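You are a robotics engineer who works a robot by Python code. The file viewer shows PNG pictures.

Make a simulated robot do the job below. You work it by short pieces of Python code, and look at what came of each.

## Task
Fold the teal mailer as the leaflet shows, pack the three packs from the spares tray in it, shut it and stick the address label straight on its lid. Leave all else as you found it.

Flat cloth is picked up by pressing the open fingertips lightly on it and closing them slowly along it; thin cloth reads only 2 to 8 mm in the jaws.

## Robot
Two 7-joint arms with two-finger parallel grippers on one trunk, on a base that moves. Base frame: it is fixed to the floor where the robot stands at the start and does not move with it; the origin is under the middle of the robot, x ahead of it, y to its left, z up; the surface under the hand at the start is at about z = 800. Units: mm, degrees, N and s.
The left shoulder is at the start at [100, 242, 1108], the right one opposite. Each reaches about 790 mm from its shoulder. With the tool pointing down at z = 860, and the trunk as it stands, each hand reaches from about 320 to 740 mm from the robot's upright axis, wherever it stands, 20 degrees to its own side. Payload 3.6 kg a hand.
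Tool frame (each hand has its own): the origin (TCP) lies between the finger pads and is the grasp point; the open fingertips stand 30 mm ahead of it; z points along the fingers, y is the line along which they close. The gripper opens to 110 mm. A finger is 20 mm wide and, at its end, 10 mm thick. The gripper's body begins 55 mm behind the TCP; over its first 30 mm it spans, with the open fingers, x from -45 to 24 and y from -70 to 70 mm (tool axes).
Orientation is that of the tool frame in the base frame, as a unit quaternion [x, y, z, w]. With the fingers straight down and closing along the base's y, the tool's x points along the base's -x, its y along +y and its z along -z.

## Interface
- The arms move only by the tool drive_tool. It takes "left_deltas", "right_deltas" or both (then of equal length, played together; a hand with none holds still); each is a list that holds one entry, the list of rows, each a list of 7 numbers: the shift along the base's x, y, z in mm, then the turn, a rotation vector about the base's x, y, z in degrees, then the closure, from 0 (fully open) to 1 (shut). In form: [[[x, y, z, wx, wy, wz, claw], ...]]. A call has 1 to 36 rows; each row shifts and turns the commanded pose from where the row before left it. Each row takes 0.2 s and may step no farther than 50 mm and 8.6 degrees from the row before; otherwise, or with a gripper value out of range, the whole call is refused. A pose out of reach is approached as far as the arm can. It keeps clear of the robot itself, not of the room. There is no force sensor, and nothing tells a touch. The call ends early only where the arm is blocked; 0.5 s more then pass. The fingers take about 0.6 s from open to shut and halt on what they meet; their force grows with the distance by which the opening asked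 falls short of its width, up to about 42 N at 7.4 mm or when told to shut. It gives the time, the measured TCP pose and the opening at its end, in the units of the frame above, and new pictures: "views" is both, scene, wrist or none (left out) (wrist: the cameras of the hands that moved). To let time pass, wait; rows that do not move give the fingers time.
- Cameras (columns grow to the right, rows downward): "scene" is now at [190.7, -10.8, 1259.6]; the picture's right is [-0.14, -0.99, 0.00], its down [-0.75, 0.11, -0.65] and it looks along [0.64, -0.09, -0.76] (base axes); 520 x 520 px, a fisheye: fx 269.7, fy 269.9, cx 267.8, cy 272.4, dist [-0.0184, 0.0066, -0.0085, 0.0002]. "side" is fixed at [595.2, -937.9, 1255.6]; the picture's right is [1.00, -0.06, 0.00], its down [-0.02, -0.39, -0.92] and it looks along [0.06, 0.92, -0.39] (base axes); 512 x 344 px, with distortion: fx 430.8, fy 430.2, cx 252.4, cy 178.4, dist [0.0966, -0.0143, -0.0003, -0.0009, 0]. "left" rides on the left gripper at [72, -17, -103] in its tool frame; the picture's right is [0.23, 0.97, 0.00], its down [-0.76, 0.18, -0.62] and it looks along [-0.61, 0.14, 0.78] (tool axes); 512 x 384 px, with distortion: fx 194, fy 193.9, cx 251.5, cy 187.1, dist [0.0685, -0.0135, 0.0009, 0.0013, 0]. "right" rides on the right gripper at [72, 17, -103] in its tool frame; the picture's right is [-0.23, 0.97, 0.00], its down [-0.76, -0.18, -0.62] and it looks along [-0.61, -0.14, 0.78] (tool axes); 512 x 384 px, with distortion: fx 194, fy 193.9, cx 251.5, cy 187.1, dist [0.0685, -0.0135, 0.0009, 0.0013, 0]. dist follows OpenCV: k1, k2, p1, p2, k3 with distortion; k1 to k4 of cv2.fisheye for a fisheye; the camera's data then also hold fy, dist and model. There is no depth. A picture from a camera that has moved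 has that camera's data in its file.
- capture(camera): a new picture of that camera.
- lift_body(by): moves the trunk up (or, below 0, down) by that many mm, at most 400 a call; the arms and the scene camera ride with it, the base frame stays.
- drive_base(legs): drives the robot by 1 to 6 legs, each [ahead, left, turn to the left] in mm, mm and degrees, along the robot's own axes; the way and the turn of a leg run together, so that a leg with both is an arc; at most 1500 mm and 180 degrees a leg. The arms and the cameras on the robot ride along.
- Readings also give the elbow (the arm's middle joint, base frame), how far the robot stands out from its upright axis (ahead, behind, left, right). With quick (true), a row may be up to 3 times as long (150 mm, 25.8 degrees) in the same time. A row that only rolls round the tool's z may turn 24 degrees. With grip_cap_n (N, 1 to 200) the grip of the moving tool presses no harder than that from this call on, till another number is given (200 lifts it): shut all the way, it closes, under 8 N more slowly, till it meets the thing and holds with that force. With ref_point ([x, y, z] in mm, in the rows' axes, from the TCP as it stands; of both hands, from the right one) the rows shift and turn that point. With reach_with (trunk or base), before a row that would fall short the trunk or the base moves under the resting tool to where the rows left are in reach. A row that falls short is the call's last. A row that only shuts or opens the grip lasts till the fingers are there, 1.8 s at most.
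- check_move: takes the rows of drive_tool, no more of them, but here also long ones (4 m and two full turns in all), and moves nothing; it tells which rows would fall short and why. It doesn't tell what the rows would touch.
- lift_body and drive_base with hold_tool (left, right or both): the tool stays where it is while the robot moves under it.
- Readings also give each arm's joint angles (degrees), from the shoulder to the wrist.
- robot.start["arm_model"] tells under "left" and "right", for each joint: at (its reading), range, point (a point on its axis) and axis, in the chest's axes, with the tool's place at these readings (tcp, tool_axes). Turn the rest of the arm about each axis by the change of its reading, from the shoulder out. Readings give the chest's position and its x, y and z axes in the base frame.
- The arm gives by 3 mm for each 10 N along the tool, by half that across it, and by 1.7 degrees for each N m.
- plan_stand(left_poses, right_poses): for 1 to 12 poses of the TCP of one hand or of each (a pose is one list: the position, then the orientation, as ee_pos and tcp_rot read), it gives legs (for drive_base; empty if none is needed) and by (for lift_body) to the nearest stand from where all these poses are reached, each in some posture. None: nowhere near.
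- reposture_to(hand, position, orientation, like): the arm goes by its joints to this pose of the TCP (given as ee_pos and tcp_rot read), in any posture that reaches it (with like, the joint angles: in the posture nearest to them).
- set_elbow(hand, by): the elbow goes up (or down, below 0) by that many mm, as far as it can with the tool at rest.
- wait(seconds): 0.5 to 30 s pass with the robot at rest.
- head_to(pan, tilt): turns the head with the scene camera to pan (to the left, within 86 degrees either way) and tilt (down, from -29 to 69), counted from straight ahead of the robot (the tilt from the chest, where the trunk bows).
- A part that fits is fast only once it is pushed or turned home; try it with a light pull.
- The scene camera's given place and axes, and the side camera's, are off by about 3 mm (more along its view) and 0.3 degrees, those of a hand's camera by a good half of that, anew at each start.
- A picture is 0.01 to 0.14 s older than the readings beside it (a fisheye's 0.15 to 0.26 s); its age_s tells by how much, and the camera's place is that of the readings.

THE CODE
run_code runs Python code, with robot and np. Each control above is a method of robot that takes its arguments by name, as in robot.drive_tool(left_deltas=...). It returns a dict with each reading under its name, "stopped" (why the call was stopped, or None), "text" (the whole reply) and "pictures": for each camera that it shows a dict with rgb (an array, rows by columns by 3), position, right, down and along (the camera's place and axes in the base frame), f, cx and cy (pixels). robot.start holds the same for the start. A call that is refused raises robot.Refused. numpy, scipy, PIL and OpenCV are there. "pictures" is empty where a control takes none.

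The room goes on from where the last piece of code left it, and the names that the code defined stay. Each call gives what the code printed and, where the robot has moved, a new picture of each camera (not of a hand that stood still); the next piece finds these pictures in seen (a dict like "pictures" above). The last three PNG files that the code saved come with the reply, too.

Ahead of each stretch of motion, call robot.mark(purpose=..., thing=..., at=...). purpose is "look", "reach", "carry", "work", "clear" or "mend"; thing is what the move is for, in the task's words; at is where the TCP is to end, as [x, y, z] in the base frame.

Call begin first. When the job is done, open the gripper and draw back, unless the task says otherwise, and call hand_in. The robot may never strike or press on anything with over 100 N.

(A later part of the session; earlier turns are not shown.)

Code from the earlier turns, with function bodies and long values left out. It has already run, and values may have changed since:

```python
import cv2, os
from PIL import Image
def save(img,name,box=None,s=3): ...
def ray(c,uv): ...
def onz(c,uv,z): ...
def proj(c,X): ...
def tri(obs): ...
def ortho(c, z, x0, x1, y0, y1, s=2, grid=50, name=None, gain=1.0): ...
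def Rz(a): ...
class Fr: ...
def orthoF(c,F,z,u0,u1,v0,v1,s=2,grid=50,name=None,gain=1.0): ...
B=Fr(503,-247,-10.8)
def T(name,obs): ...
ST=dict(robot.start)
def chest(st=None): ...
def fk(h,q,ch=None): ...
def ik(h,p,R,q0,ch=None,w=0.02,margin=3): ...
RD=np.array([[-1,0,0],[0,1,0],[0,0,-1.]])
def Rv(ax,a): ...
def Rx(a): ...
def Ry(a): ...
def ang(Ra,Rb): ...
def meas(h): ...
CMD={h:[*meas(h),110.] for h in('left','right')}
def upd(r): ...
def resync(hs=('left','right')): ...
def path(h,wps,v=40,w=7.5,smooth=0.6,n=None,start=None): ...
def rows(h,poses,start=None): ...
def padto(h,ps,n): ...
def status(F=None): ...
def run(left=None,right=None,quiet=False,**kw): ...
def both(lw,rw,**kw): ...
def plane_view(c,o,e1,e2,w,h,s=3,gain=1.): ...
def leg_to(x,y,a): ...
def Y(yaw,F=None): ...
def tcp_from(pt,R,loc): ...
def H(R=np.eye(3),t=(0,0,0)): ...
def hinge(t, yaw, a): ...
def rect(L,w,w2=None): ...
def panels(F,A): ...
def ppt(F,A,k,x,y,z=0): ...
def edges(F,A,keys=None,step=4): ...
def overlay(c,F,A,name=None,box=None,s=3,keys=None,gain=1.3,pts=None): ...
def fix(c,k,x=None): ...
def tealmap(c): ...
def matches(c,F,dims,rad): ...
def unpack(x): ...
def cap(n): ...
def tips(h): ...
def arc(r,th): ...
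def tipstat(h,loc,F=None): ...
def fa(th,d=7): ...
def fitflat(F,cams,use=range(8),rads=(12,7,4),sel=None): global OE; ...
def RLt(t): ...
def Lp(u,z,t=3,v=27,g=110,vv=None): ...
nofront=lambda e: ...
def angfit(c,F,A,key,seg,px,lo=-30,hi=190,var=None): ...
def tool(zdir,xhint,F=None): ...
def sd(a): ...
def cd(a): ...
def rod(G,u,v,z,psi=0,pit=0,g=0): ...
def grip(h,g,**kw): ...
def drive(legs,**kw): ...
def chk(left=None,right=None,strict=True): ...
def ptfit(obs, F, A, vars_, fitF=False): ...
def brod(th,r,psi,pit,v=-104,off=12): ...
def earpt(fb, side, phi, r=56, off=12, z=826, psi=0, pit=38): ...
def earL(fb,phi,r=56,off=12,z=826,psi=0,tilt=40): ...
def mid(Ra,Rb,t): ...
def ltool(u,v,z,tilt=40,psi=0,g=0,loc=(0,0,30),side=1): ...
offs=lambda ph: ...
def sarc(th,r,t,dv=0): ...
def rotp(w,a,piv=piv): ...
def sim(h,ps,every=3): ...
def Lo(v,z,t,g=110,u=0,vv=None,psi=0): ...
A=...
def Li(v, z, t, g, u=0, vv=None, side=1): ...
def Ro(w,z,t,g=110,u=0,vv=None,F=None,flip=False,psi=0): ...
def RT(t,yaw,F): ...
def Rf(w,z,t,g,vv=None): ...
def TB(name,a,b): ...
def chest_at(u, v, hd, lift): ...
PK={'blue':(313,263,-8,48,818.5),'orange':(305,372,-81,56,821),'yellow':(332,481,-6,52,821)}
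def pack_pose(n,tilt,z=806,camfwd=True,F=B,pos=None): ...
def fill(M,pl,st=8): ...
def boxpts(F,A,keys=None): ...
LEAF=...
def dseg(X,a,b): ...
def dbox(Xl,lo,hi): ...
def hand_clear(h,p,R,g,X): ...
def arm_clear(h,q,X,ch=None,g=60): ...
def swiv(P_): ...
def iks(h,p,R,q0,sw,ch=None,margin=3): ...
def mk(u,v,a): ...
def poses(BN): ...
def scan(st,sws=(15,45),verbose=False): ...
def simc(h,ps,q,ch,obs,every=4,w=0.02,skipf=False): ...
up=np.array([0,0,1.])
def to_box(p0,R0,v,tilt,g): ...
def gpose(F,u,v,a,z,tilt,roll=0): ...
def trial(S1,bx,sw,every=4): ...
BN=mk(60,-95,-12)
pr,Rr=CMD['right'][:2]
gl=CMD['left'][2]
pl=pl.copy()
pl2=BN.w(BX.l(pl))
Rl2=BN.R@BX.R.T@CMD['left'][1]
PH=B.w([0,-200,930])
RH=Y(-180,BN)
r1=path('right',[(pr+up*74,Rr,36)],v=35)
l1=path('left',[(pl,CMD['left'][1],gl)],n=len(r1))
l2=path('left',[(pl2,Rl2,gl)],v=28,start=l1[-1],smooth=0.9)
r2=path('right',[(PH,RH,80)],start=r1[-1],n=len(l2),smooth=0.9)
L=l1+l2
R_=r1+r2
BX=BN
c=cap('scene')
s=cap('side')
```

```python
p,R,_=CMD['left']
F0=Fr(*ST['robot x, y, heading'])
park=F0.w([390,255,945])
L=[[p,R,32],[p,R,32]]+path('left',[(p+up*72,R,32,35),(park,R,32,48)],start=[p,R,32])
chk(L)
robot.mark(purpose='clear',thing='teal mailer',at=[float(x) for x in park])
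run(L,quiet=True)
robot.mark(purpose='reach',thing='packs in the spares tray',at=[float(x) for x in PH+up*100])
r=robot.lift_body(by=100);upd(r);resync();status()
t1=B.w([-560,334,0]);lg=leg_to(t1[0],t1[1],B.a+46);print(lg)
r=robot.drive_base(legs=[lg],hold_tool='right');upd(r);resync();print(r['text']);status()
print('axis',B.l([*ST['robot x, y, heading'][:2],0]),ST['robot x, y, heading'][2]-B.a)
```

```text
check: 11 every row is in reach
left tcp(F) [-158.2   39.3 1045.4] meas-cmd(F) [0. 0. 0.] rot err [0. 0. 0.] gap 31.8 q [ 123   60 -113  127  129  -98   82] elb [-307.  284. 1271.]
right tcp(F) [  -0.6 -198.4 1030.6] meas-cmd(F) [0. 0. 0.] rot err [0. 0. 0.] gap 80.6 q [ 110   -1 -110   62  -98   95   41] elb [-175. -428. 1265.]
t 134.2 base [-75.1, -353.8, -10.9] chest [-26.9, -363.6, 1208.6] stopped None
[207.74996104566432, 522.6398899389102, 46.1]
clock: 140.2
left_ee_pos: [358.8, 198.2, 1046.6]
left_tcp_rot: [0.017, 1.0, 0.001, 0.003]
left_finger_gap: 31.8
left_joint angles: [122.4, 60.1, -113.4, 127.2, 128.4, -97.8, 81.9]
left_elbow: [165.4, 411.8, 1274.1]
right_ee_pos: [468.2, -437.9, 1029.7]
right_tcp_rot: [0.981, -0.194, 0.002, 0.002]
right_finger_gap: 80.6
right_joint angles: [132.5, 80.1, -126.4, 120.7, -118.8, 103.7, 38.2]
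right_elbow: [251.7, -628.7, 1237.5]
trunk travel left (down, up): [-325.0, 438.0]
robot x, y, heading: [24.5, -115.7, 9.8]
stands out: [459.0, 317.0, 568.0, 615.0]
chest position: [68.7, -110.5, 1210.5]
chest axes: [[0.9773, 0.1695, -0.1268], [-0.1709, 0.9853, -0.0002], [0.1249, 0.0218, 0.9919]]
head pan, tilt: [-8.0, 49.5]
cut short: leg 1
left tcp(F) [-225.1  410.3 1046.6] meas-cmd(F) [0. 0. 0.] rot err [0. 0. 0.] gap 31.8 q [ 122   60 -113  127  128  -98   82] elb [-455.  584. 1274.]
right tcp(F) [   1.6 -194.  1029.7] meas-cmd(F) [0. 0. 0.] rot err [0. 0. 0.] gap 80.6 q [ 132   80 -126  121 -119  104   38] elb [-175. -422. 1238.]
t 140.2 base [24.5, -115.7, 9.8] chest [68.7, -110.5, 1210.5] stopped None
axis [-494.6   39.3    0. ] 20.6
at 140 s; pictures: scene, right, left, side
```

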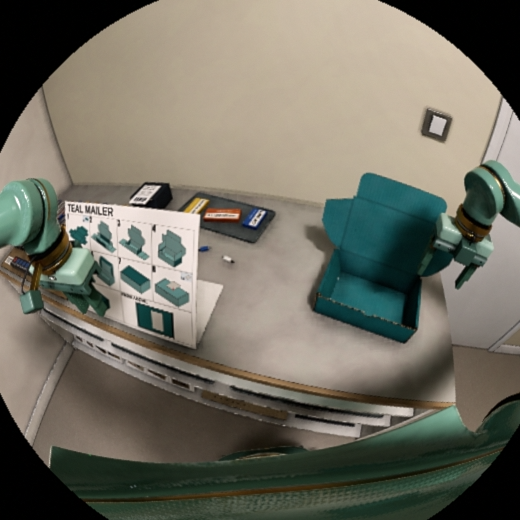

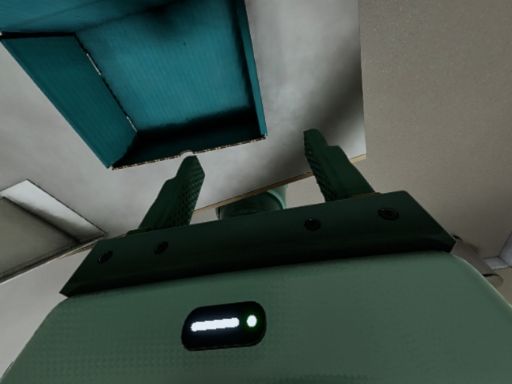

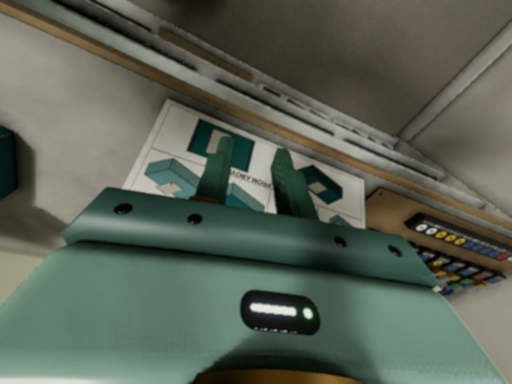

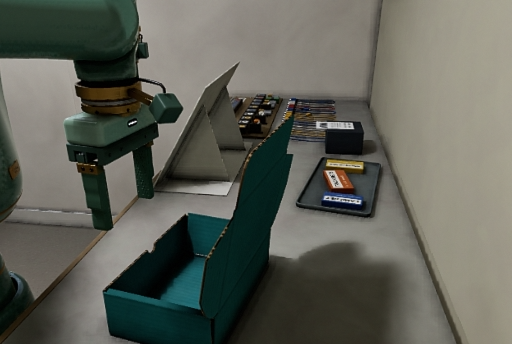

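```python
SC2=cap('scene');SD2=cap('side')
# replay for comparison with my IK
F0=Fr(-75.1,-353.8,-10.9);b0=B.l([F0.o[0],F0.o[1],0])
ch=chest_at(b0[0],b0[1],-0.1,0);q=np.array([111,26,-111,110,-113,84,59.])
for p,R,g in R_: q,e=ik('right',p,R,q,ch)
print('min-norm',q.round(),'real [115 4 -106 74 -103 95 50]')
q=np.array([110,-1,-110,62,-98,95,41.]);b1=B.l([24.5,-115.7,0])
for t in np.linspace(0,1,12):
    ch=chest_at(*(b0+(b1-b0)*t)[:2],20.6*t,100);q,e=ik('right',*meas('right'),q,ch)
print('min-norm',q.round(),'real',ST['right_joint angles'])
# test swing: poses of stand S1 expressed from the present stand
Fn=Fr(*ST['robot x, y, heading'])
def asif(S,p,R):
    F1=mk(*S[:3]);return Fn.w(F1.l(p)),Fn.R@F1.R.T@R
S1=(-472,425,46)
w=[asif(S1,B.w([230,230,1000]),Y(-190))+(80,),asif(S1,BX.w([0,250,950]),Y(-180,BX))+(80,),asif(S1,BX.w([-15,150,935]),Y(-180,BX))+(80,),asif(S1,*gpose(BX,-10,-64,0,900,10))+(80,),asif(S1,*gpose(BX,-10,-64,0,806,10))+(80,)]
chk(None,path('right',w),strict=False)
overlay(SC2,BX,A,'a.png',box=(300,160,470,350),s=5)
overlay(SC2,BX,None,'b.png',box=(120,170,290,255),s=8,gain=1.1)
overlay(SC2,BX,None,'c.png',box=(50,190,230,360),s=6,gain=1.0)
```

```text
min-norm [ 115.    4. -106.   74. -103.   95.   49.] real [115 4 -106 74 -103 95 50]
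min-norm [ 131.   79. -127.  119. -118.  103.   37.] real [132.5, 80.1, -126.4, 120.7, -118.8, 103.7, 38.2]
check: 22 every row is in reach
at 140 s; pictures: scene, side, a.png, b.png, c.png
```

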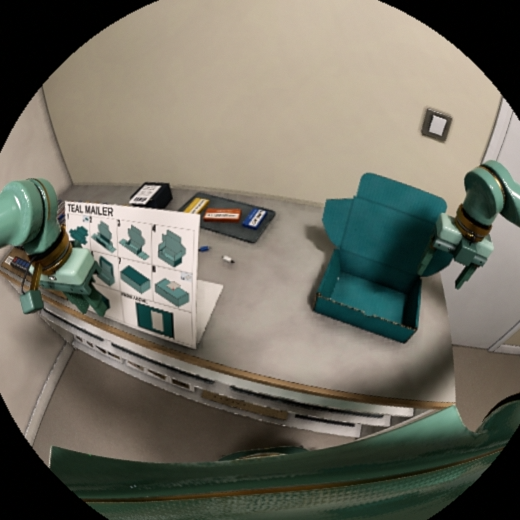

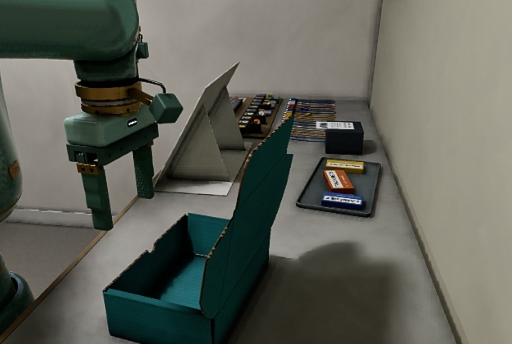

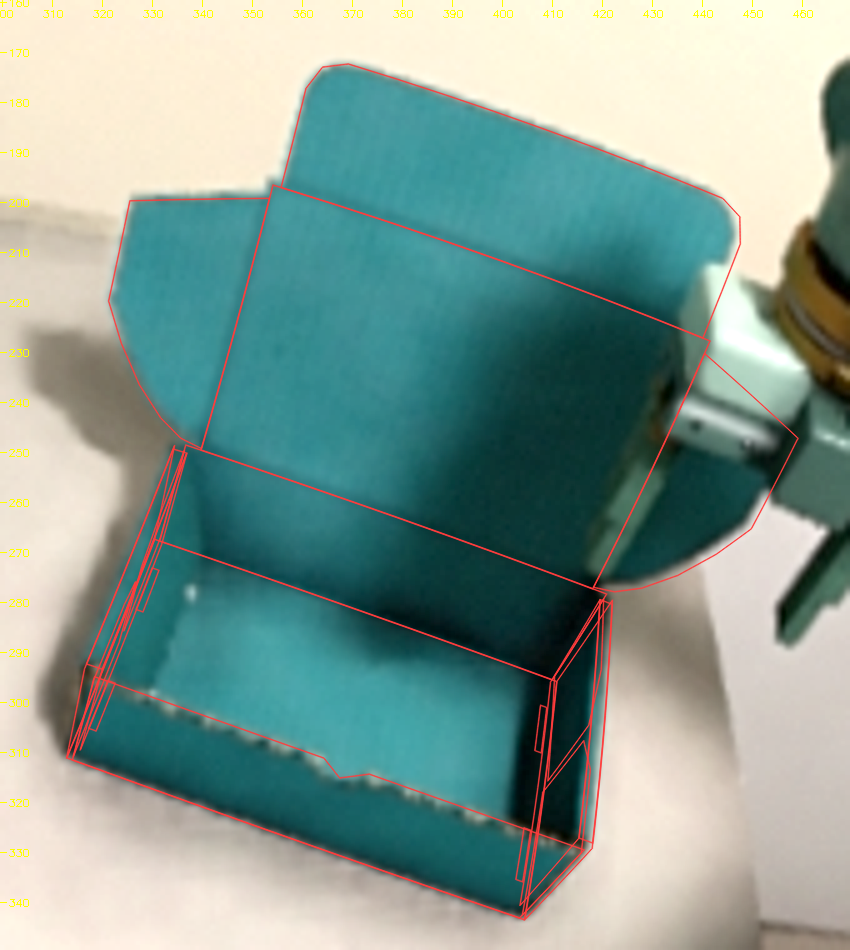

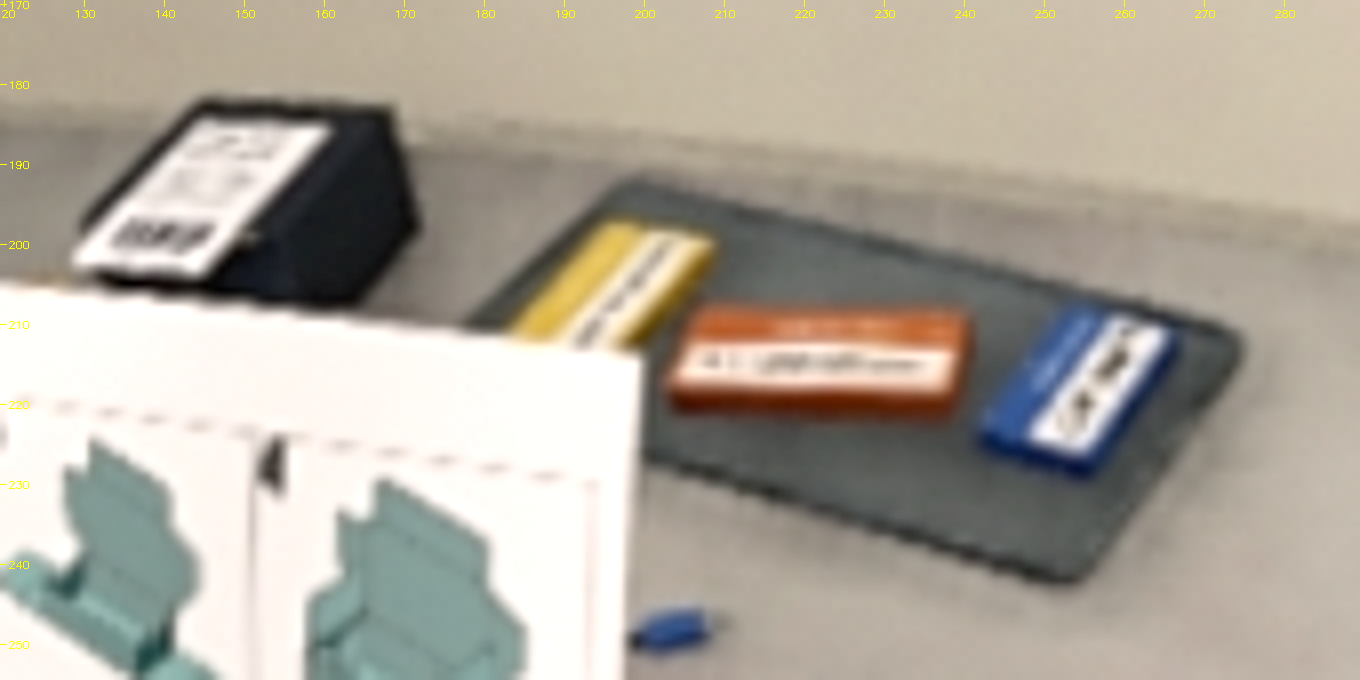

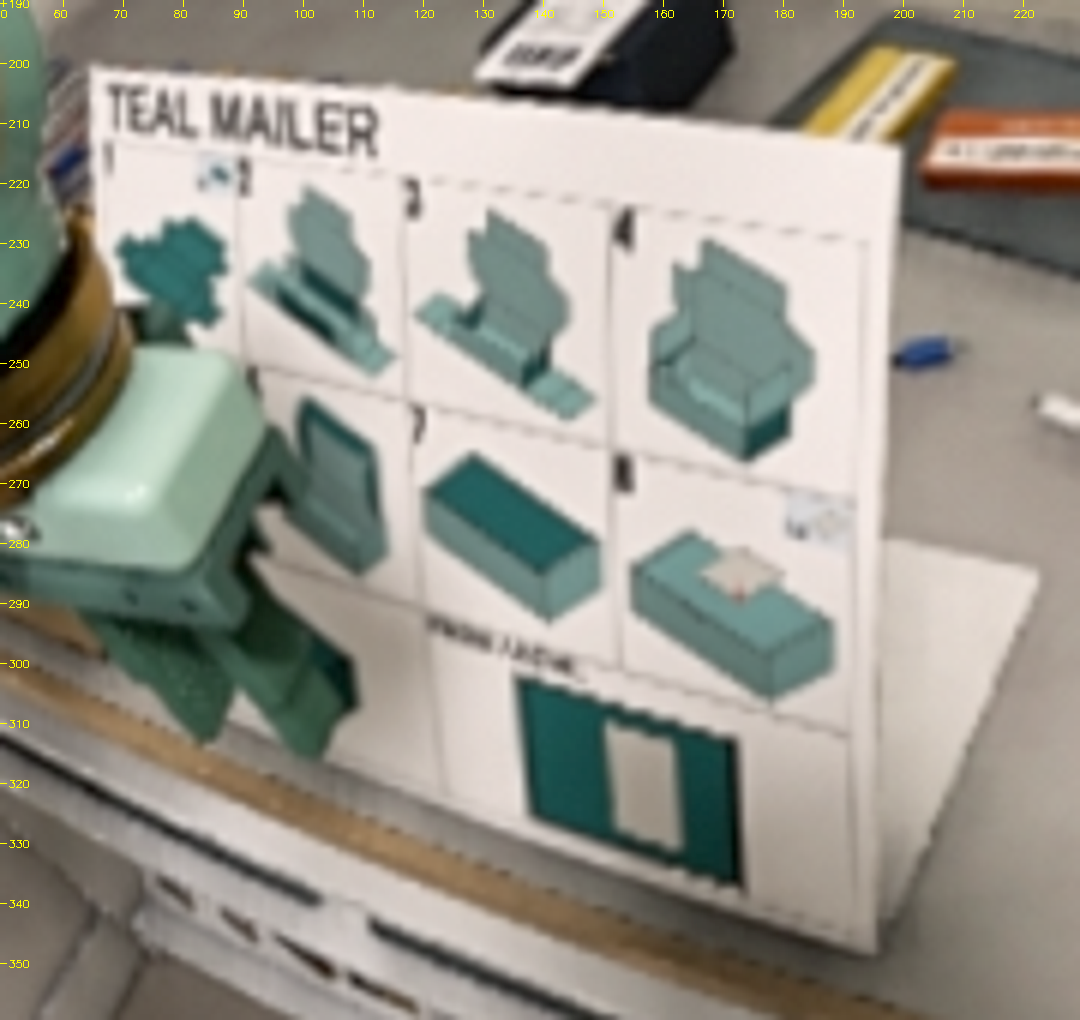

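```python
def rectpts(u,v,a,L,W,z,F=B):
    return np.array([F.w(np.array([u,v,z])+Rz(a)@np.array([sx*L/2,sy*W/2,0])) for sx,sy in((-1,-1),(1,-1),(1,1),(-1,1))])
PL={'blue':90,'orange':118,'yellow':100}
def packpts(): return np.concatenate([rectpts(u,v,a,PL[n],w,t) for n,(u,v,a,w,t) in PK.items()])
overlay(SC2,BX,None,'a.png',box=(175,190,275,240),s=14,gain=1.1,pts=packpts())
overlay(SD2,BX,None,'b.png',box=(305,110,385,220),s=10,gain=1.3,pts=packpts())
overlay(SC2,BX,None,'c.png',box=(122,175,180,212),s=18,gain=1.0)
```

```text
at 140 s; pictures: a.png, b.png, c.png
```

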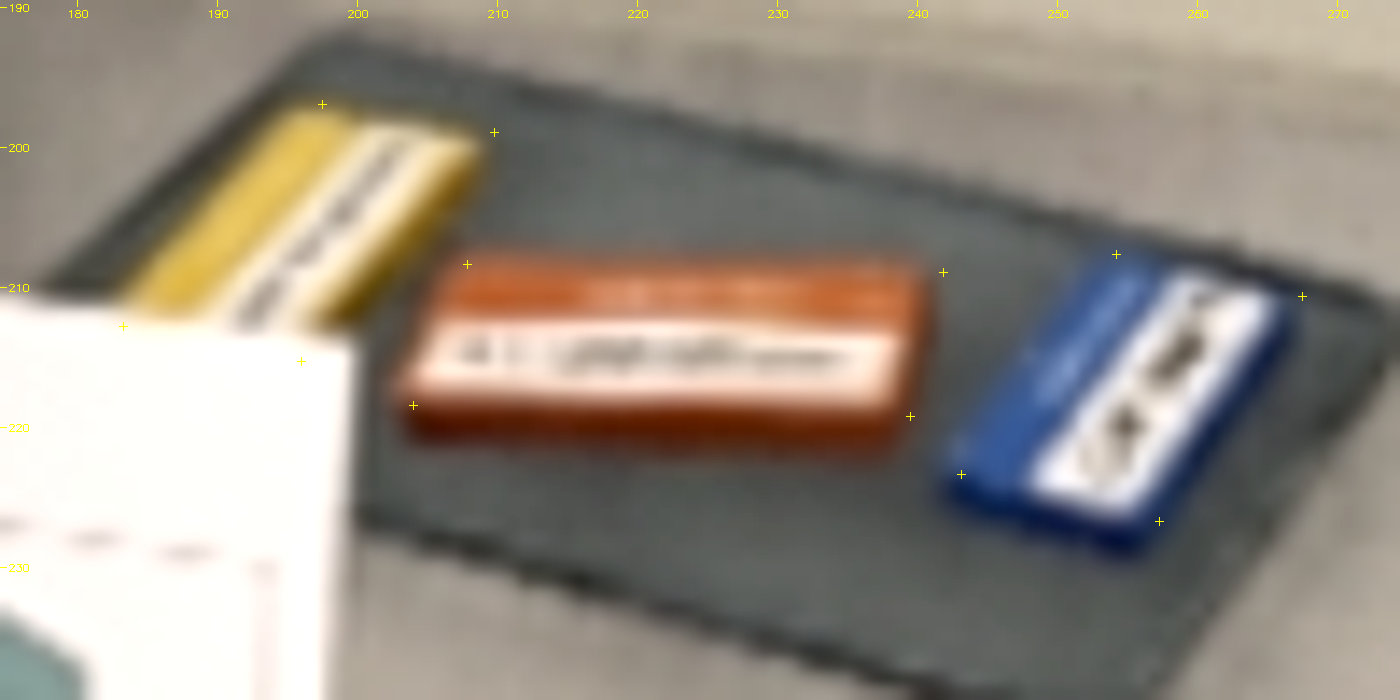

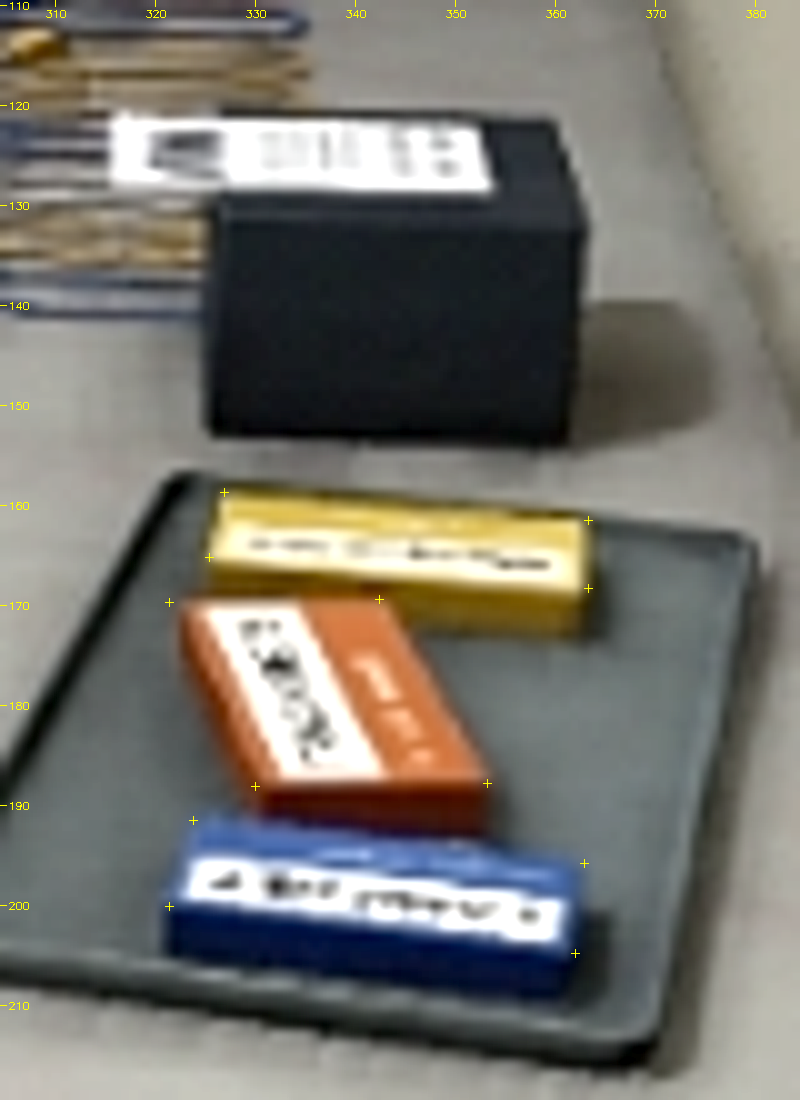

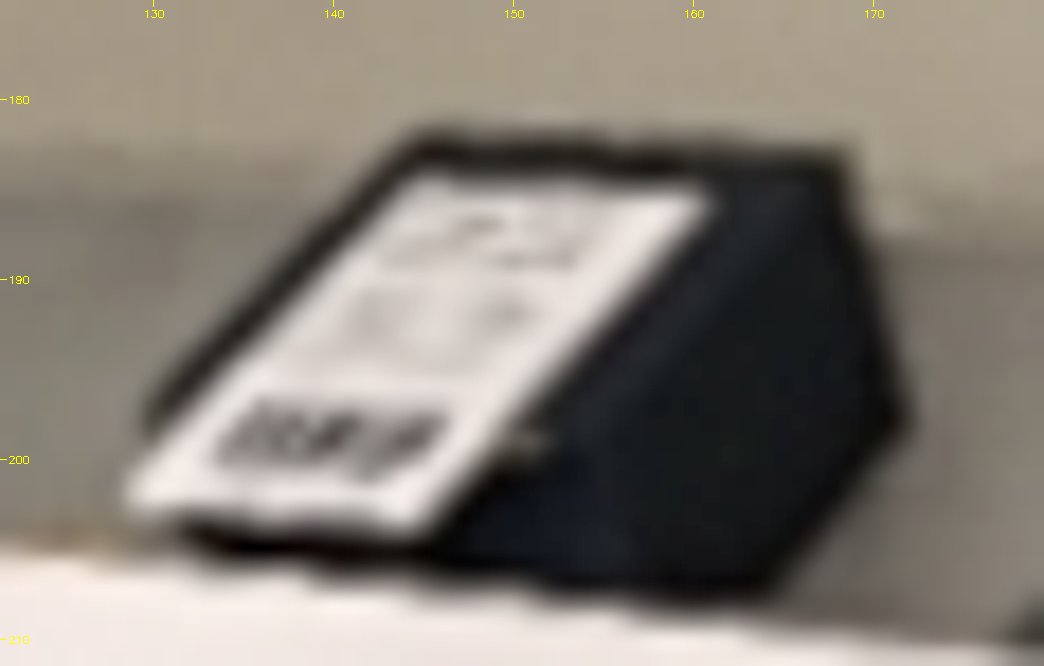

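```python
XN=boxpts(BX,A);OBS={'leaf':LEAF,'box':XN}
def chest_to(S,ch=None):
    o,C=ch or chest();Fn=Fr(*ST['robot x, y, heading']);F1=mk(*S[:3]);return F1.w(Fn.l(o)),F1.R@Fn.R.T@C
p,R,g=CMD['right'];Rup=Rz(20)@R
ph=p+up*115
ps0=path('right',[(ph,Rup,80)]);q0=simc('right',ps0,np.array(ST['right_joint angles']),chest(),OBS,3)
b0=B.l([*ST['robot x, y, heading'][:2],0])
for t in np.linspace(0,1,7):
    ch=chest_to((b0[0]+(-535-b0[0])*t+18*np.sin(np.pi*t),b0[1]+(360-b0[1])*t,20.6+25.4*t));print(B.l(fk('right',q0,ch)[0]).round(),{n:round(min(arm_clear('right',q0,X,ch,80).values())) for n,X in OBS.items()})
S1=(-472,425,46);ch=chest_to(S1);print('shoulder',B.l(fk('right',q0,ch)[2][1]).round())
st=[*fk('right',q0,ch)[:2],80];print(B.l(st[0]))
po=gpose(B,306,368,99,805,3,-5)
ps=path('right',[(B.w([200,400,1110]),mid(st[1],po[1],.6),80),(po[0]+up*100,po[1],80),(po[0],po[1],80)],start=st);q=simc('right',ps,q0,ch,OBS,2);st=ps[-1]
def to_box(p0,R0,v,tilt,g,u=-10):
    pb,Rb=gpose(BX,u,v,0,806,tilt)
    return [(p0+up*70,R0,g),(B.w([230,220,960]),mid(R0,Rb,0.5),g),(BX.w([0,250,950]),Rb,g),(BX.w([-15,150,935]),Rb,g),(pb+up*95-BX.R[:,0]*5,Rb,g),(pb,Rb,g)]
ps=path('right',to_box(po[0],po[1],-64,10,56),start=st);q=simc('right',ps,q,ch,OBS,4,skipf=True);st=ps[-1]
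py=gpose(B,315,482,-6,806,22)
w=[(st[0]+up*95,st[1],62),(BX.w([-15,150,950]),st[1],70),(BX.w([0,250,970]),st[1],70),(B.w([240,260,990]),py[1],76),(py[0]+up*80,py[1],76),(py[0],py[1],76)]
ps=path('right',w,start=st);q=simc('right',ps,q,ch,OBS,4,skipf=True)
```

```text
0 [   2. -194. 1042.] [ 134   80 -126  120 -118  106   34] e0 d351 sw4 elb [-174. -424. 1242.]  leaf:body 414 box:cam 64
3 [   2. -194. 1132.] [ 146   77 -123  116 -117  122    9] e0 d368 sw0 elb [-174. -419. 1271.]  leaf:fing 423 box:cam 139
4 [   2. -194. 1145.] [ 148   76 -123  115 -117  124    6] e0 d372 sw0 elb [-173. -417. 1276.]  leaf:fing 425 box:fing 142
worst {'leaf': (414, 'body', 0), 'box': (65, 'cam', 0)}
[   2. -194. 1145.] {'leaf': 425, 'box': 143}
[  20. -103. 1145.] {'leaf': 336, 'box': 133}
[  33.  -12. 1145.] {'leaf': 247, 'box': 137}
[  39.   81. 1145.] {'leaf': 159, 'box': 149}
[  37.  174. 1145.] {'leaf': 77, 'box': 191}
[  28.  268. 1145.] {'leaf': 47, 'box': 250}
[  13.  362. 1145.] {'leaf': 47, 'box': 276}
shoulder [-252.  301. 1208.]
[  76.3  427.  1144.7]
0 [  85.  425. 1142.] [ 148   76 -124  113 -117  124    2] e0 d378 sw0 elb [  14.  150. 1275.]  leaf:fing 64 box:up 260
2 [ 127.  416. 1131.] [ 147   76 -127  107 -119  120  -17] e0 d405 sw0 elb [  15.  150. 1272.]  leaf:fing 88 box:up 258
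4 [ 172.  406. 1118.] [ 145   75 -129   98 -118  115  -37] e0 d438 sw2 elb [  18.  155. 1271.]  leaf:fing 125 box:up 258
6 [ 214.  395. 1085.] [ 140   74 -131   89 -115  106  -52] e0 d467 sw6 elb [  23.  162. 1265.]  leaf:up 151 box:up 256
8 [ 253.  383. 1022.] [ 128   73 -131   80 -108   91  -64] e0 d497 sw13 elb [  32.  176. 1251.]  leaf:up 137 box:fore 251
10 [291. 370. 957.] [ 114   68 -129   66  -96   78  -78] e0 d534 sw22 elb [  45.  205. 1230.]  leaf:up 114 box:fore 237
12 [304. 366. 885.] [  98   63 -125   55  -86   67  -85] e0 d559 sw30 elb [  54.  235. 1195.]  leaf:up 79 box:fore 217
14 [304. 366. 838.] [  89   59 -122   47  -80   62  -87] e0 d572 sw33 elb [  55.  254. 1165.]  leaf:up 51 box:fore 208
worst {'leaf': (52, 'up', 14), 'box': (208, 'fore', 14)}
0 [304. 366. 853.] [  92   60 -123   50  -82   64  -86] e0 d568 sw32 elb [  55.  247. 1175.]  leaf:up 61 box:fore 210
4 [280. 319. 925.] [ 111   77 -127   72 -100   73  -63] e0 d520 sw21 elb [  29.  163. 1213.]  leaf:up 118 box:fore 196
8 [241. 242. 952.] [ 118   96 -121   87 -119   85  -38] e0 d475 sw6 elb [ -28.   83. 1192.]  leaf:fore 148 box:body 123
12 [185. 193. 956.] [ 118  111 -115  101 -132   94  -12] e0 d425 sw-2 elb [ -90.   36. 1166.]  leaf:body 117 box:body 78
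16 [123. 155. 951.] [ 118  125 -112  114 -141  100   13] e0 d376 sw-6 elb [-157.   10. 1143.]  leaf:body 90 box:cam 77
20 [ 71.  29. 935.] [ 113  142 -106  107 -137   95   -2] e0 d402 sw-5 elb [-248.   -4. 1138.]  leaf:body 184 box:cam 32
24 [  35. -122.  932.] [ 105  143 -104   81 -117   83  -28] e0 d495 sw3 elb [-262.  -10. 1172.]  leaf:up 233 box:cam 35
28 [  32. -154.  837.] [ 119  140 -116   61 -117   74  -37] e0 d546 sw1 elb [-231.    3. 1115.]  leaf:up 228 box:body 12
worst {'leaf': (62, 'up', 0), 'box': (12, 'body', 28)}
0 [  32. -154.  852.] [ 117  140 -114   63 -117   76  -36] e0 d541 sw1 elb [-235.    0. 1124.]  leaf:up 230 box:cam 16
4 [ 46. -87. 938.] [ 104  144 -103   88 -120   84  -21] e0 d472 sw2 elb [-263.  -10. 1173.]  leaf:up 233 box:cam 33
8 [ 80.  63. 952.] [ 105  137 -104  112 -131   91    8] e0 d385 sw0 elb [-229.   -9. 1173.]  leaf:body 152 box:cam 35
12 [157. 188. 977.] [ 109  117 -106  113 -137   95   26] e0 d380 sw-1 elb [-118.   20. 1177.]  leaf:body 99 box:body 93
16 [251. 300. 977.] [ 110   92 -112   99 -136   83   40] e0 d436 sw6 elb [ -13.   98. 1201.]  leaf:fore 120 box:fore 191
20 [292. 441. 931.] [  99   64 -112   77 -127   73   53] e0 d505 sw16 elb [  53.  232. 1202.]  leaf:up 85 box:fore 249
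24 [304. 483. 838.] [  84   49 -109   57 -121   61   56] e0 d555 sw20 elb [  55.  305. 1148.]  leaf:up 34 box:up 268
worst {'leaf': (35, 'up', 24), 'box': (16, 'cam', 0)}
at 140 s; pictures: none, as the robot has not moved
```

```python
LC=np.array([B.w(x) for x in([0,280,1068],[0,697,1068],[-152,280,800],[-152,697,800],[35,280,800])])
overlay(SC2,BX,None,'a.png',box=(40,180,240,360),s=5,gain=1.0,pts=LC)
overlay(SD2,BX,None,'b.png',box=(130,50,290,210),s=5,gain=1.3,pts=LC)
print(robot.start['stands out'])
```

```text
[448.0, 282.0, 568.0, 501.0]
at 140 s; pictures: a.png, b.png
```

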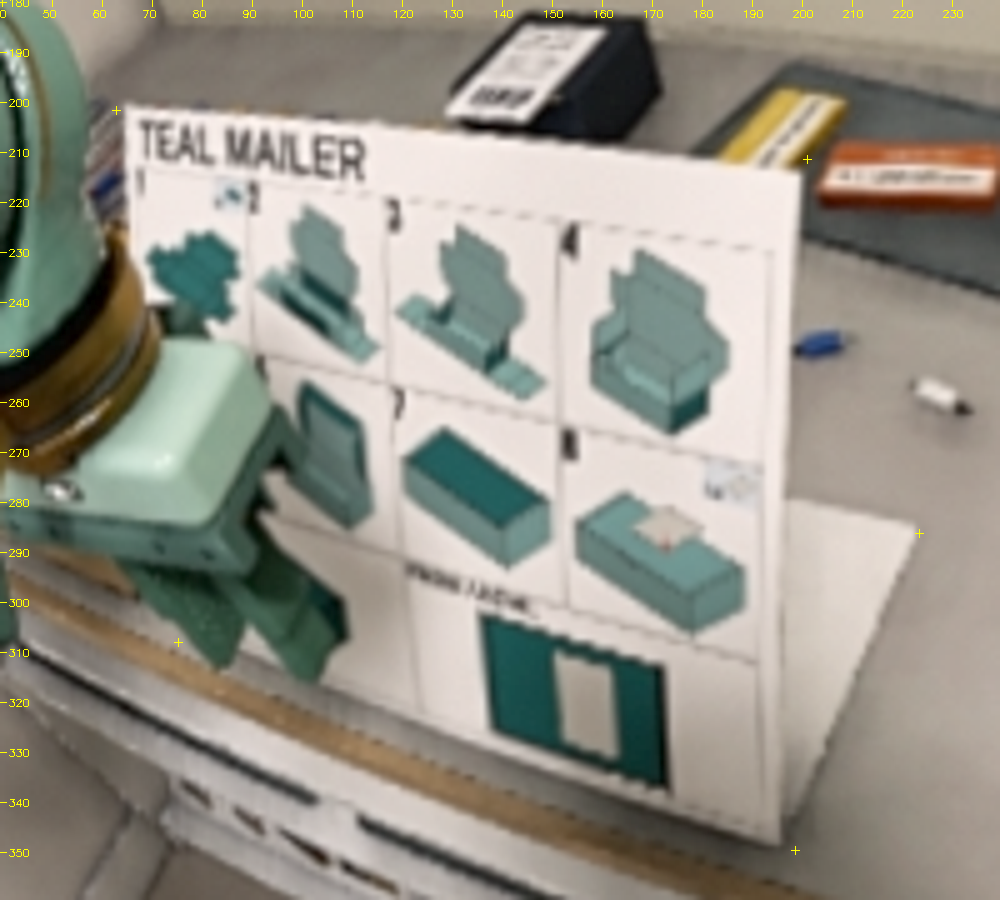

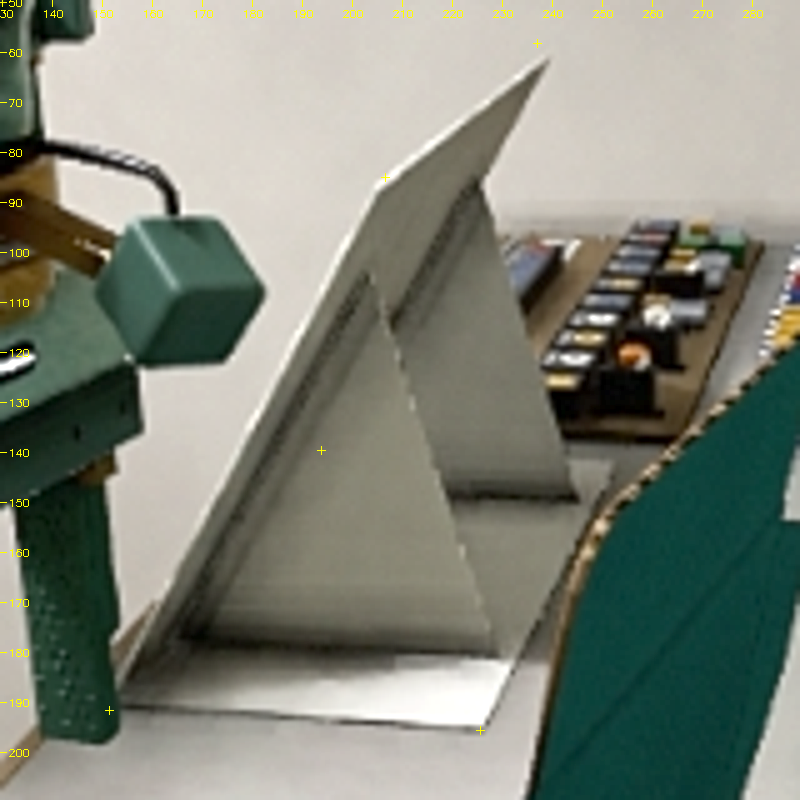

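```python
chk(None,ps0)
robot.mark(purpose='reach',thing='orange pack',at=[float(x) for x in B.w([76,427,1145])])
run(None,ps0,quiet=True)
t1=B.w([-535,360,0]);drive([leg_to(t1[0],t1[1],B.a+46)]);print('axis',B.l([*ST['robot x, y, heading'][:2],0]),ST['robot x, y, heading'][2]-B.a)
t1=B.w([-474,425,0]);drive([leg_to(t1[0],t1[1],B.a+46)]);print('axis',B.l([*ST['robot x, y, heading'][:2],0]),ST['robot x, y, heading'][2]-B.a)
status()
```

```text
check: 5 every row is in reach
axis [-535.2  354.5    0. ] 46.3
axis [-472.2  428.4    0. ] 45.8
left tcp(F) [-386.4  877.1 1046.3] meas-cmd(F) [0. 0. 0.] rot err [0. 0. 0.] gap 31.8 q [ 122   60 -113  127  128  -98   82] elb [-668.  940. 1274.]
right tcp(F) [  75.2  424.8 1143.3] meas-cmd(F) [0. 0. 0.] rot err [0. 0. 0.] gap 80.6 q [ 145   76 -120  115 -118  126    6] elb [  11.  148. 1273.]
t 146.1 base [119.4, 262.3, 35.0] chest [155.0, 283.9, 1210.9] stopped None
at 146 s; pictures: scene, right, left, side
```

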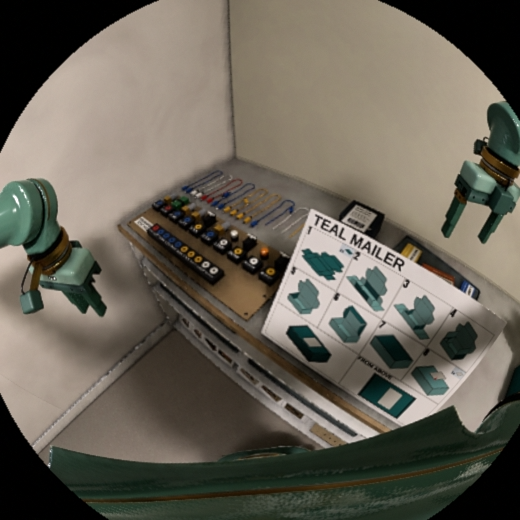

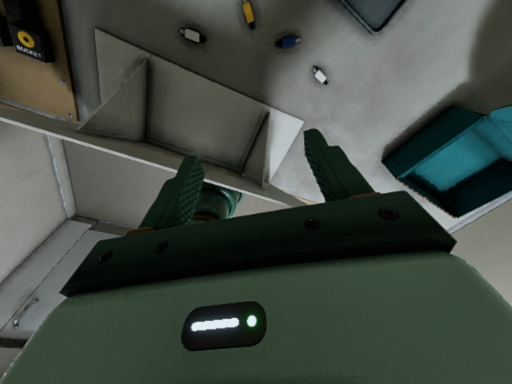

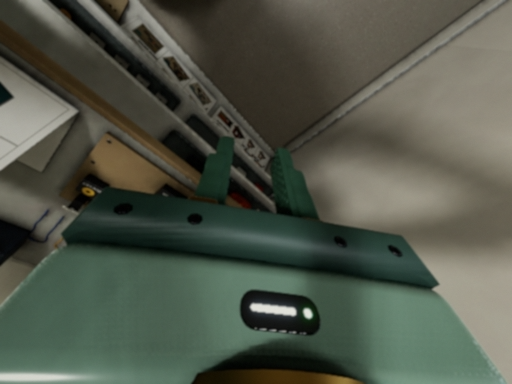

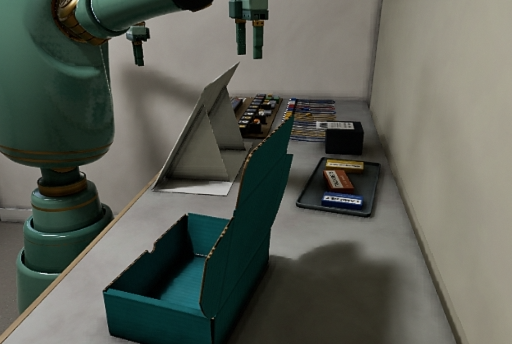

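```python
SC3=cap('scene')
# rectify leaflet
tr=tri([(SC2,(199.5,213.7)),(SD2,(204.8,87.3))]);tl=tri([(SC2,(64.7,200.5)),(SD2,(239.3,61.2))]);br=tri([(SC2,(195.5,348)),(SD2,(153,190.5))])
print([(B.l(x[0]).round(),x[1]) for x in(tr,tl,br)])
def rect_im(c,o,ex,ey,W,H):
    gx,gy=np.meshgrid(np.linspace(-.02,1.02,W),np.linspace(-.02,1.02,H));X=o+gx.reshape(-1,1)*ex+gy.reshape(-1,1)*ey
    uv=proj(c,X).astype(np.float32).reshape(H,W,2);return cv2.remap(c['rgb'],uv[...,0],uv[...,1],cv2.INTER_CUBIC)
Image.fromarray(rect_im(SC3,tl[0],tr[0]-tl[0],br[0]-tr[0],1250,925)).save('a.png')
po=gpose(B,305,371,99,805,3,-5)
ps=path('right',[(B.w([200,400,1110]),mid(CMD['right'][1],po[1],.6),80),(po[0]+up*85,po[1],80)])
simc('right',ps,np.array(ST['right_joint angles']),chest(),OBS,0);chk(None,ps)
robot.mark(purpose='reach',thing='orange pack',at=[float(x) for x in po[0]])
run(None,ps)
r=cap('right');overlay(r,BX,None,'b.png',box=(60,0,460,300),s=3,gain=1.4,pts=packpts())
```

```text
[(array([  -4.,  282., 1064.]), [array([0.1, 0.7]), array([ 0.3, -0.5])]), (array([   8.,  700., 1062.]), [array([0.2, 1.1]), array([ 0.4, -0.9])]), (array([-151.,  288.,  800.]), [array([0.1, 0.2]), array([ 0.2, -0.1])])]
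worst {'leaf': (63, 'fing', 0), 'box': (227, 'fore', 12)}
check: 13 every row is in reach
left tcp(F) [-386.7  876.7 1046.6] meas-cmd(F) [-0.3 -0.5  0.3] rot err [0. 0. 0.] gap 31.8 q [ 122   60 -113  127  128  -98   82] elb [-668.  936. 1274.]
right tcp(F) [303.6 367.6 922.5] meas-cmd(F) [ 0.9 -1.4 -0.3] rot err [-0.1  0.1  0.3] gap 80.6 q [ 103   65 -121   59  -94   74  -85] elb [  49.  222. 1208.]
t 149.2 base [119.3, 262.2, 35.0] chest [154.6, 283.5, 1210.9] stopped None
at 149 s; pictures: scene, right, side, a.png, b.png
```

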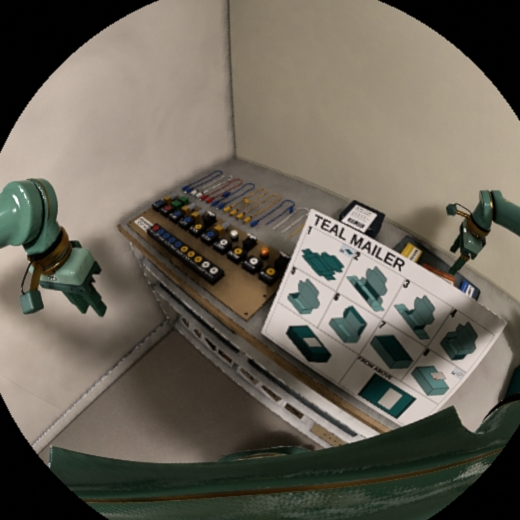

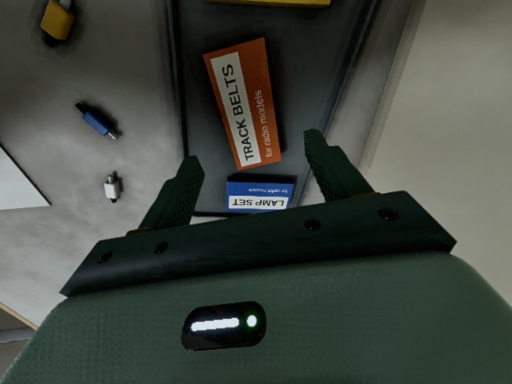

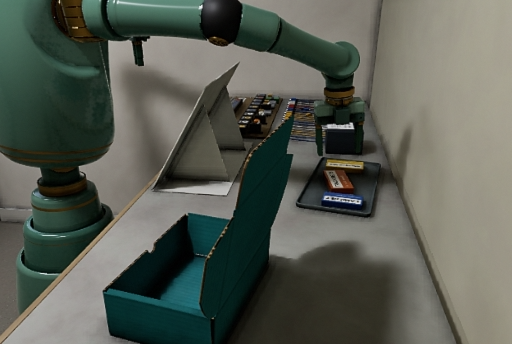

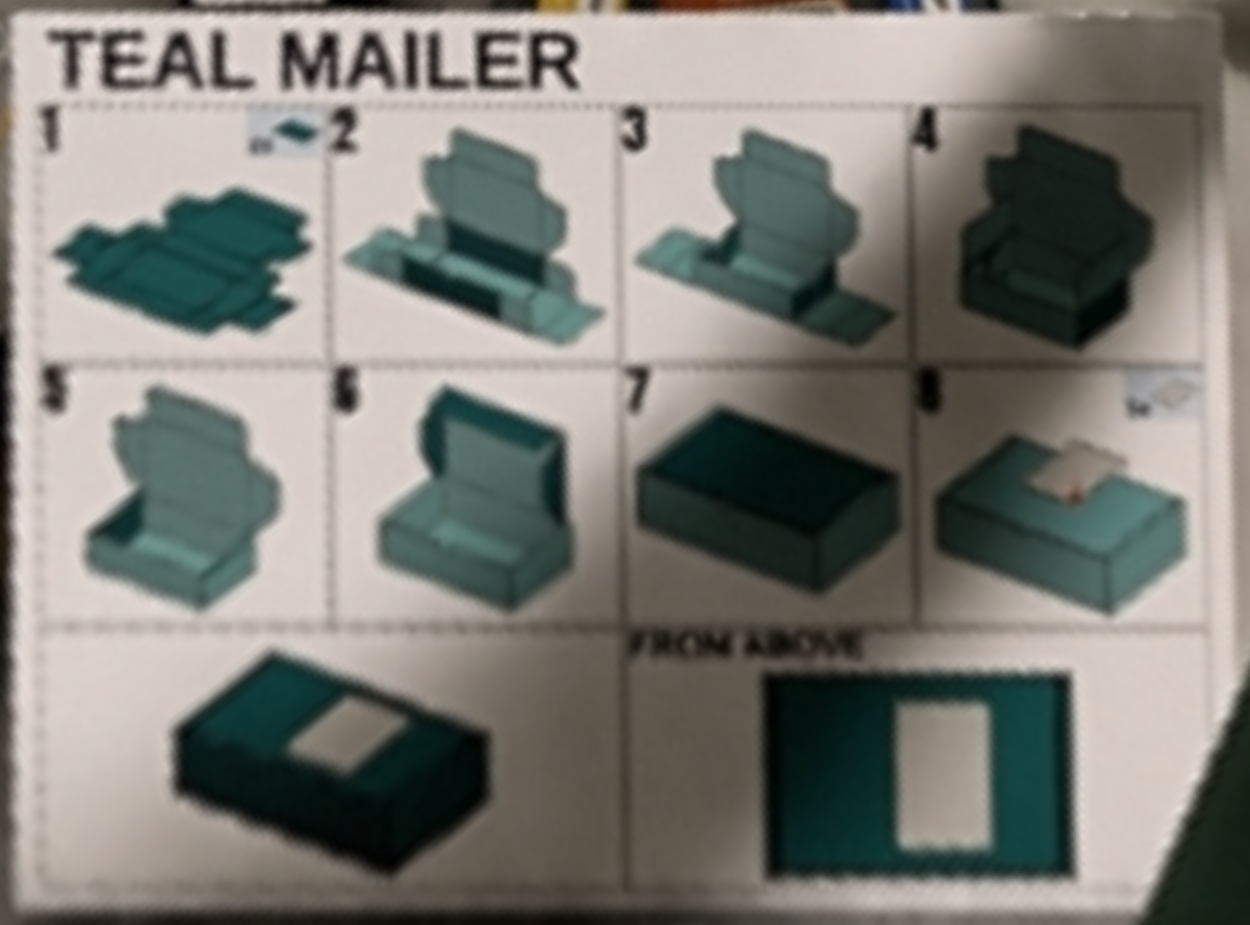

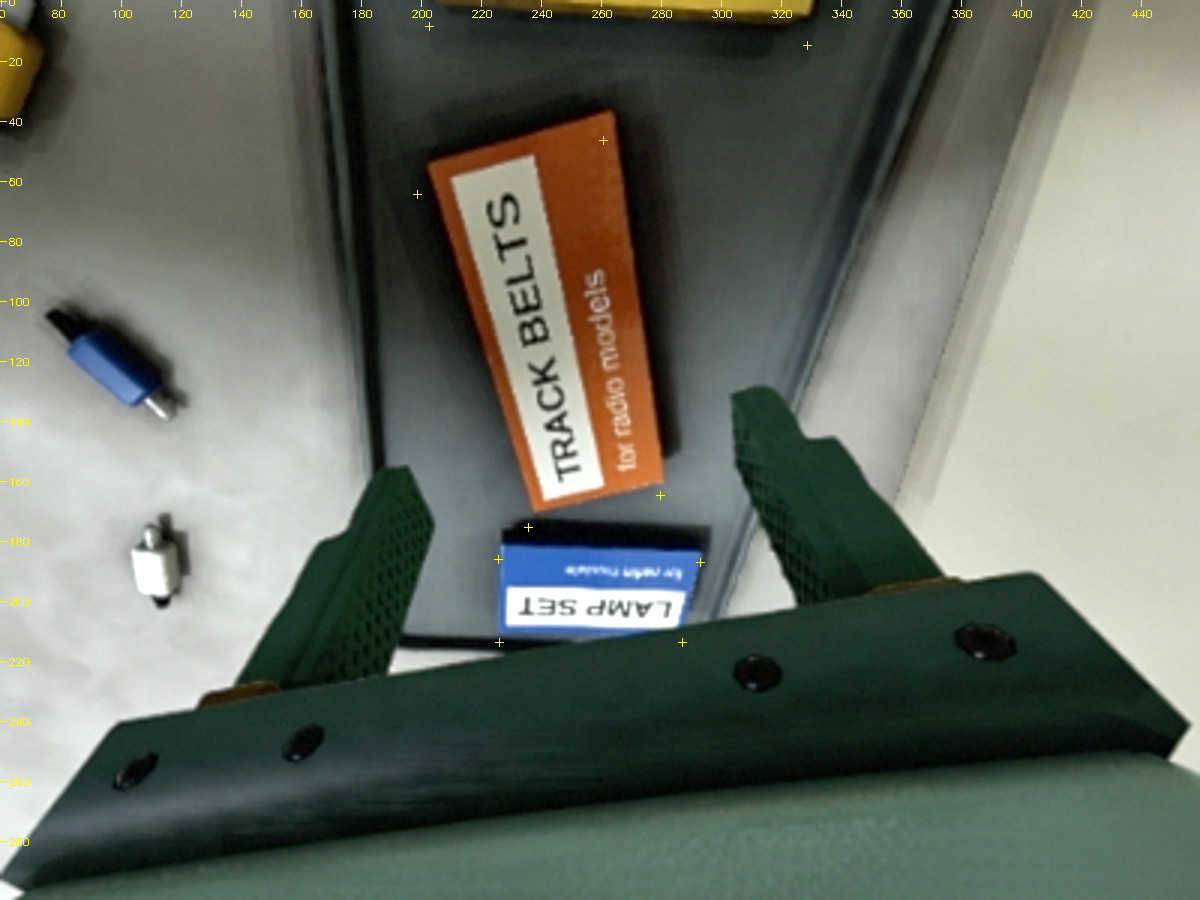

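```python
def px(X,Yp,box,s): return ((X+.5)/s-.5+box[0],(Yp+.5)/s-.5+box[1])
bx=(60,0);co=[px(*a,bx,3) for a in((535,512),(427,163),(612,110),(664,482))]
bs=(305,110);cs_=[px(*a,bs,10) for a in((256,785),(178,602),(380,598),(488,782))]
for a,b in zip(co,cs_): X,e=tri([(r,a),(SD2,b)]);print(B.l(X).round(1),e)
def fitrect(P):
    P=np.array(P)[:,:2];c=P.mean(0);e1=(P[1]-P[0]+P[2]-P[3])/2;e2=(P[3]-P[0]+P[2]-P[1])/2
    return c.round(1),round(np.degrees(np.arctan2(e1[1],e1[0])),1),round(np.linalg.norm(e1),1),round(np.linalg.norm(e2),1)
for z in(818,821,824): print(z,fitrect([B.l(onz(r,a,z)[0] if np.ndim(onz(r,a,z))>1 else onz(r,a,z)) for a in co]))
print('blue near edge',[B.l(np.ravel(onz(r,px(*a,bx,3),818.5))).round(1) for a in((501,543),(702,552))])
print('yellow',[B.l(np.ravel(onz(r,px(*a,bx,3),803))).round(1) for a in((440,3),(810,16))])
overlay(r,BX,None,'b.png',box=(140,110,380,240),s=5,gain=1.4,pts=tips('right'))
```

```text
[288.8 314.9 818.7] [array([-1.2,  0. ]), array([0.6, 0.1])]
[271.6 433.  818.2] [array([-0.8, -0.1]), array([0.3, 0. ])]
[325.4 441.2 818.9] [array([-1.2,  0. ]), array([ 0.4, -0. ])]
[343.3 323.  819.2] [array([-0.4, -0. ]), array([ 0.2, -0. ])]
818 (array([308.3, 377.7]), np.float64(98.5), np.float64(120.0), np.float64(54.7))
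821 (array([308.1, 378.5]), np.float64(98.5), np.float64(118.3), np.float64(53.9))
824 (array([308. , 379.3]), np.float64(98.5), np.float64(116.6), np.float64(53.1))
blue near edge [array([274.2, 301.3, 818.5]), array([361.5, 286. , 818.5])]
yellow [array([281.8, 467. , 803. ]), array([385.6, 457.4, 803. ])]
at 149 s; pictures: b.png
```

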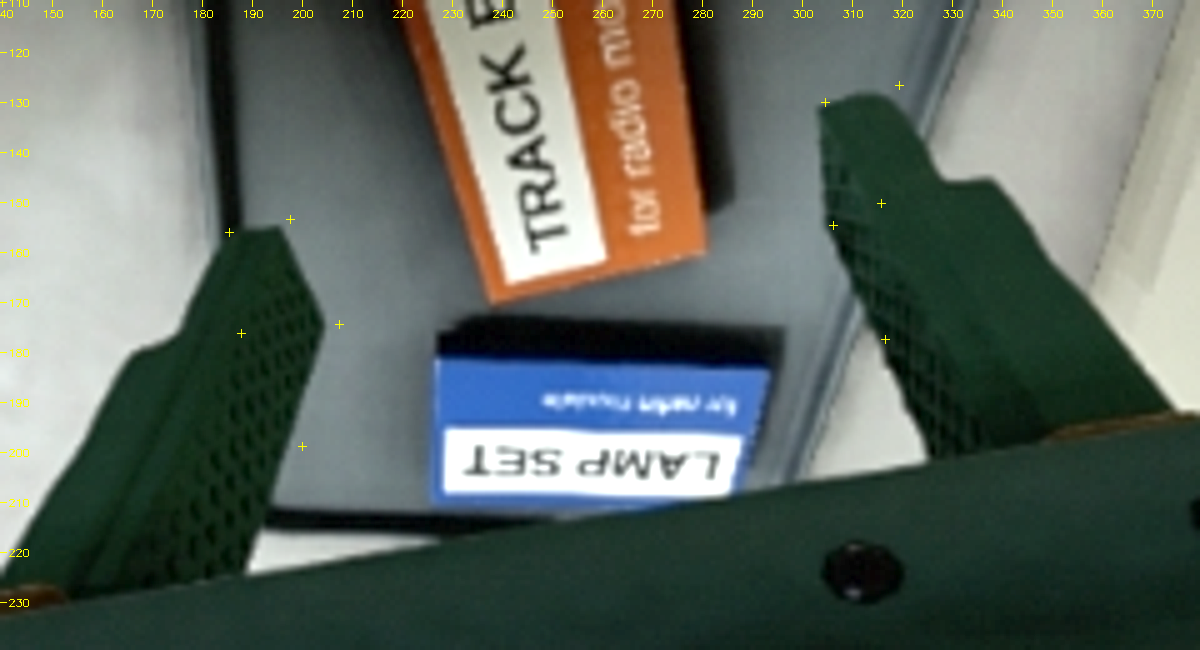

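```python
PK['orange']=(308,378,98.5,54.5,819)
po=gpose(B,308+10*0.148-0.5,378-10*0.989,98.5,805,10,0)
ps=path('right',[(po[0]+up*25,po[1],74),(po[0],po[1],72,18)],v=30)
qq=simc('right',ps,np.array(ST['right_joint angles']),chest(),OBS,3);chk(None,ps)
a=arm_clear('right',qq,LEAF);print(a)
assert min(a.values())>25
run(None,ps)
grip('right',0,grip_cap_n=20)
r=cap('right')
```

```text
0 [304. 368. 911.] [  99   64 -120   54  -90   74  -88] e0 d560 sw25 elb [  50.  230. 1199.]  leaf:up 84 box:fore 220
3 [310. 363. 843.] [  80   52 -111   26  -73   77 -109] e0 d597 sw30 elb [  49.  283. 1136.]  leaf:up 23 box:fore 208
4 [310. 363. 836.] [  78   50 -111   23  -72   77 -111] e0 d599 sw31 elb [  47.  291. 1128.]  leaf:up 15 box:fore 210
worst {'leaf': (16, 'up', 4), 'box': (207, 'fore', 2)}
check: 5 every row is in reach
{'fing': np.float64(234.56405390414082), 'body': np.float64(236.98255970874646), 'cam': np.float64(301.2428561390231), 'wr': np.float64(268.4298870031971), 'up': np.float64(15.757563062459653), 'fore': np.float64(26.42492666595119)}
Traceback (most recent call last):
  File "code89", line 6, in <module>
    assert min(a.values())>25
           ^^^^^^^^^^^^^^^^^^
AssertionError
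at 149 s; pictures: scene, side
```

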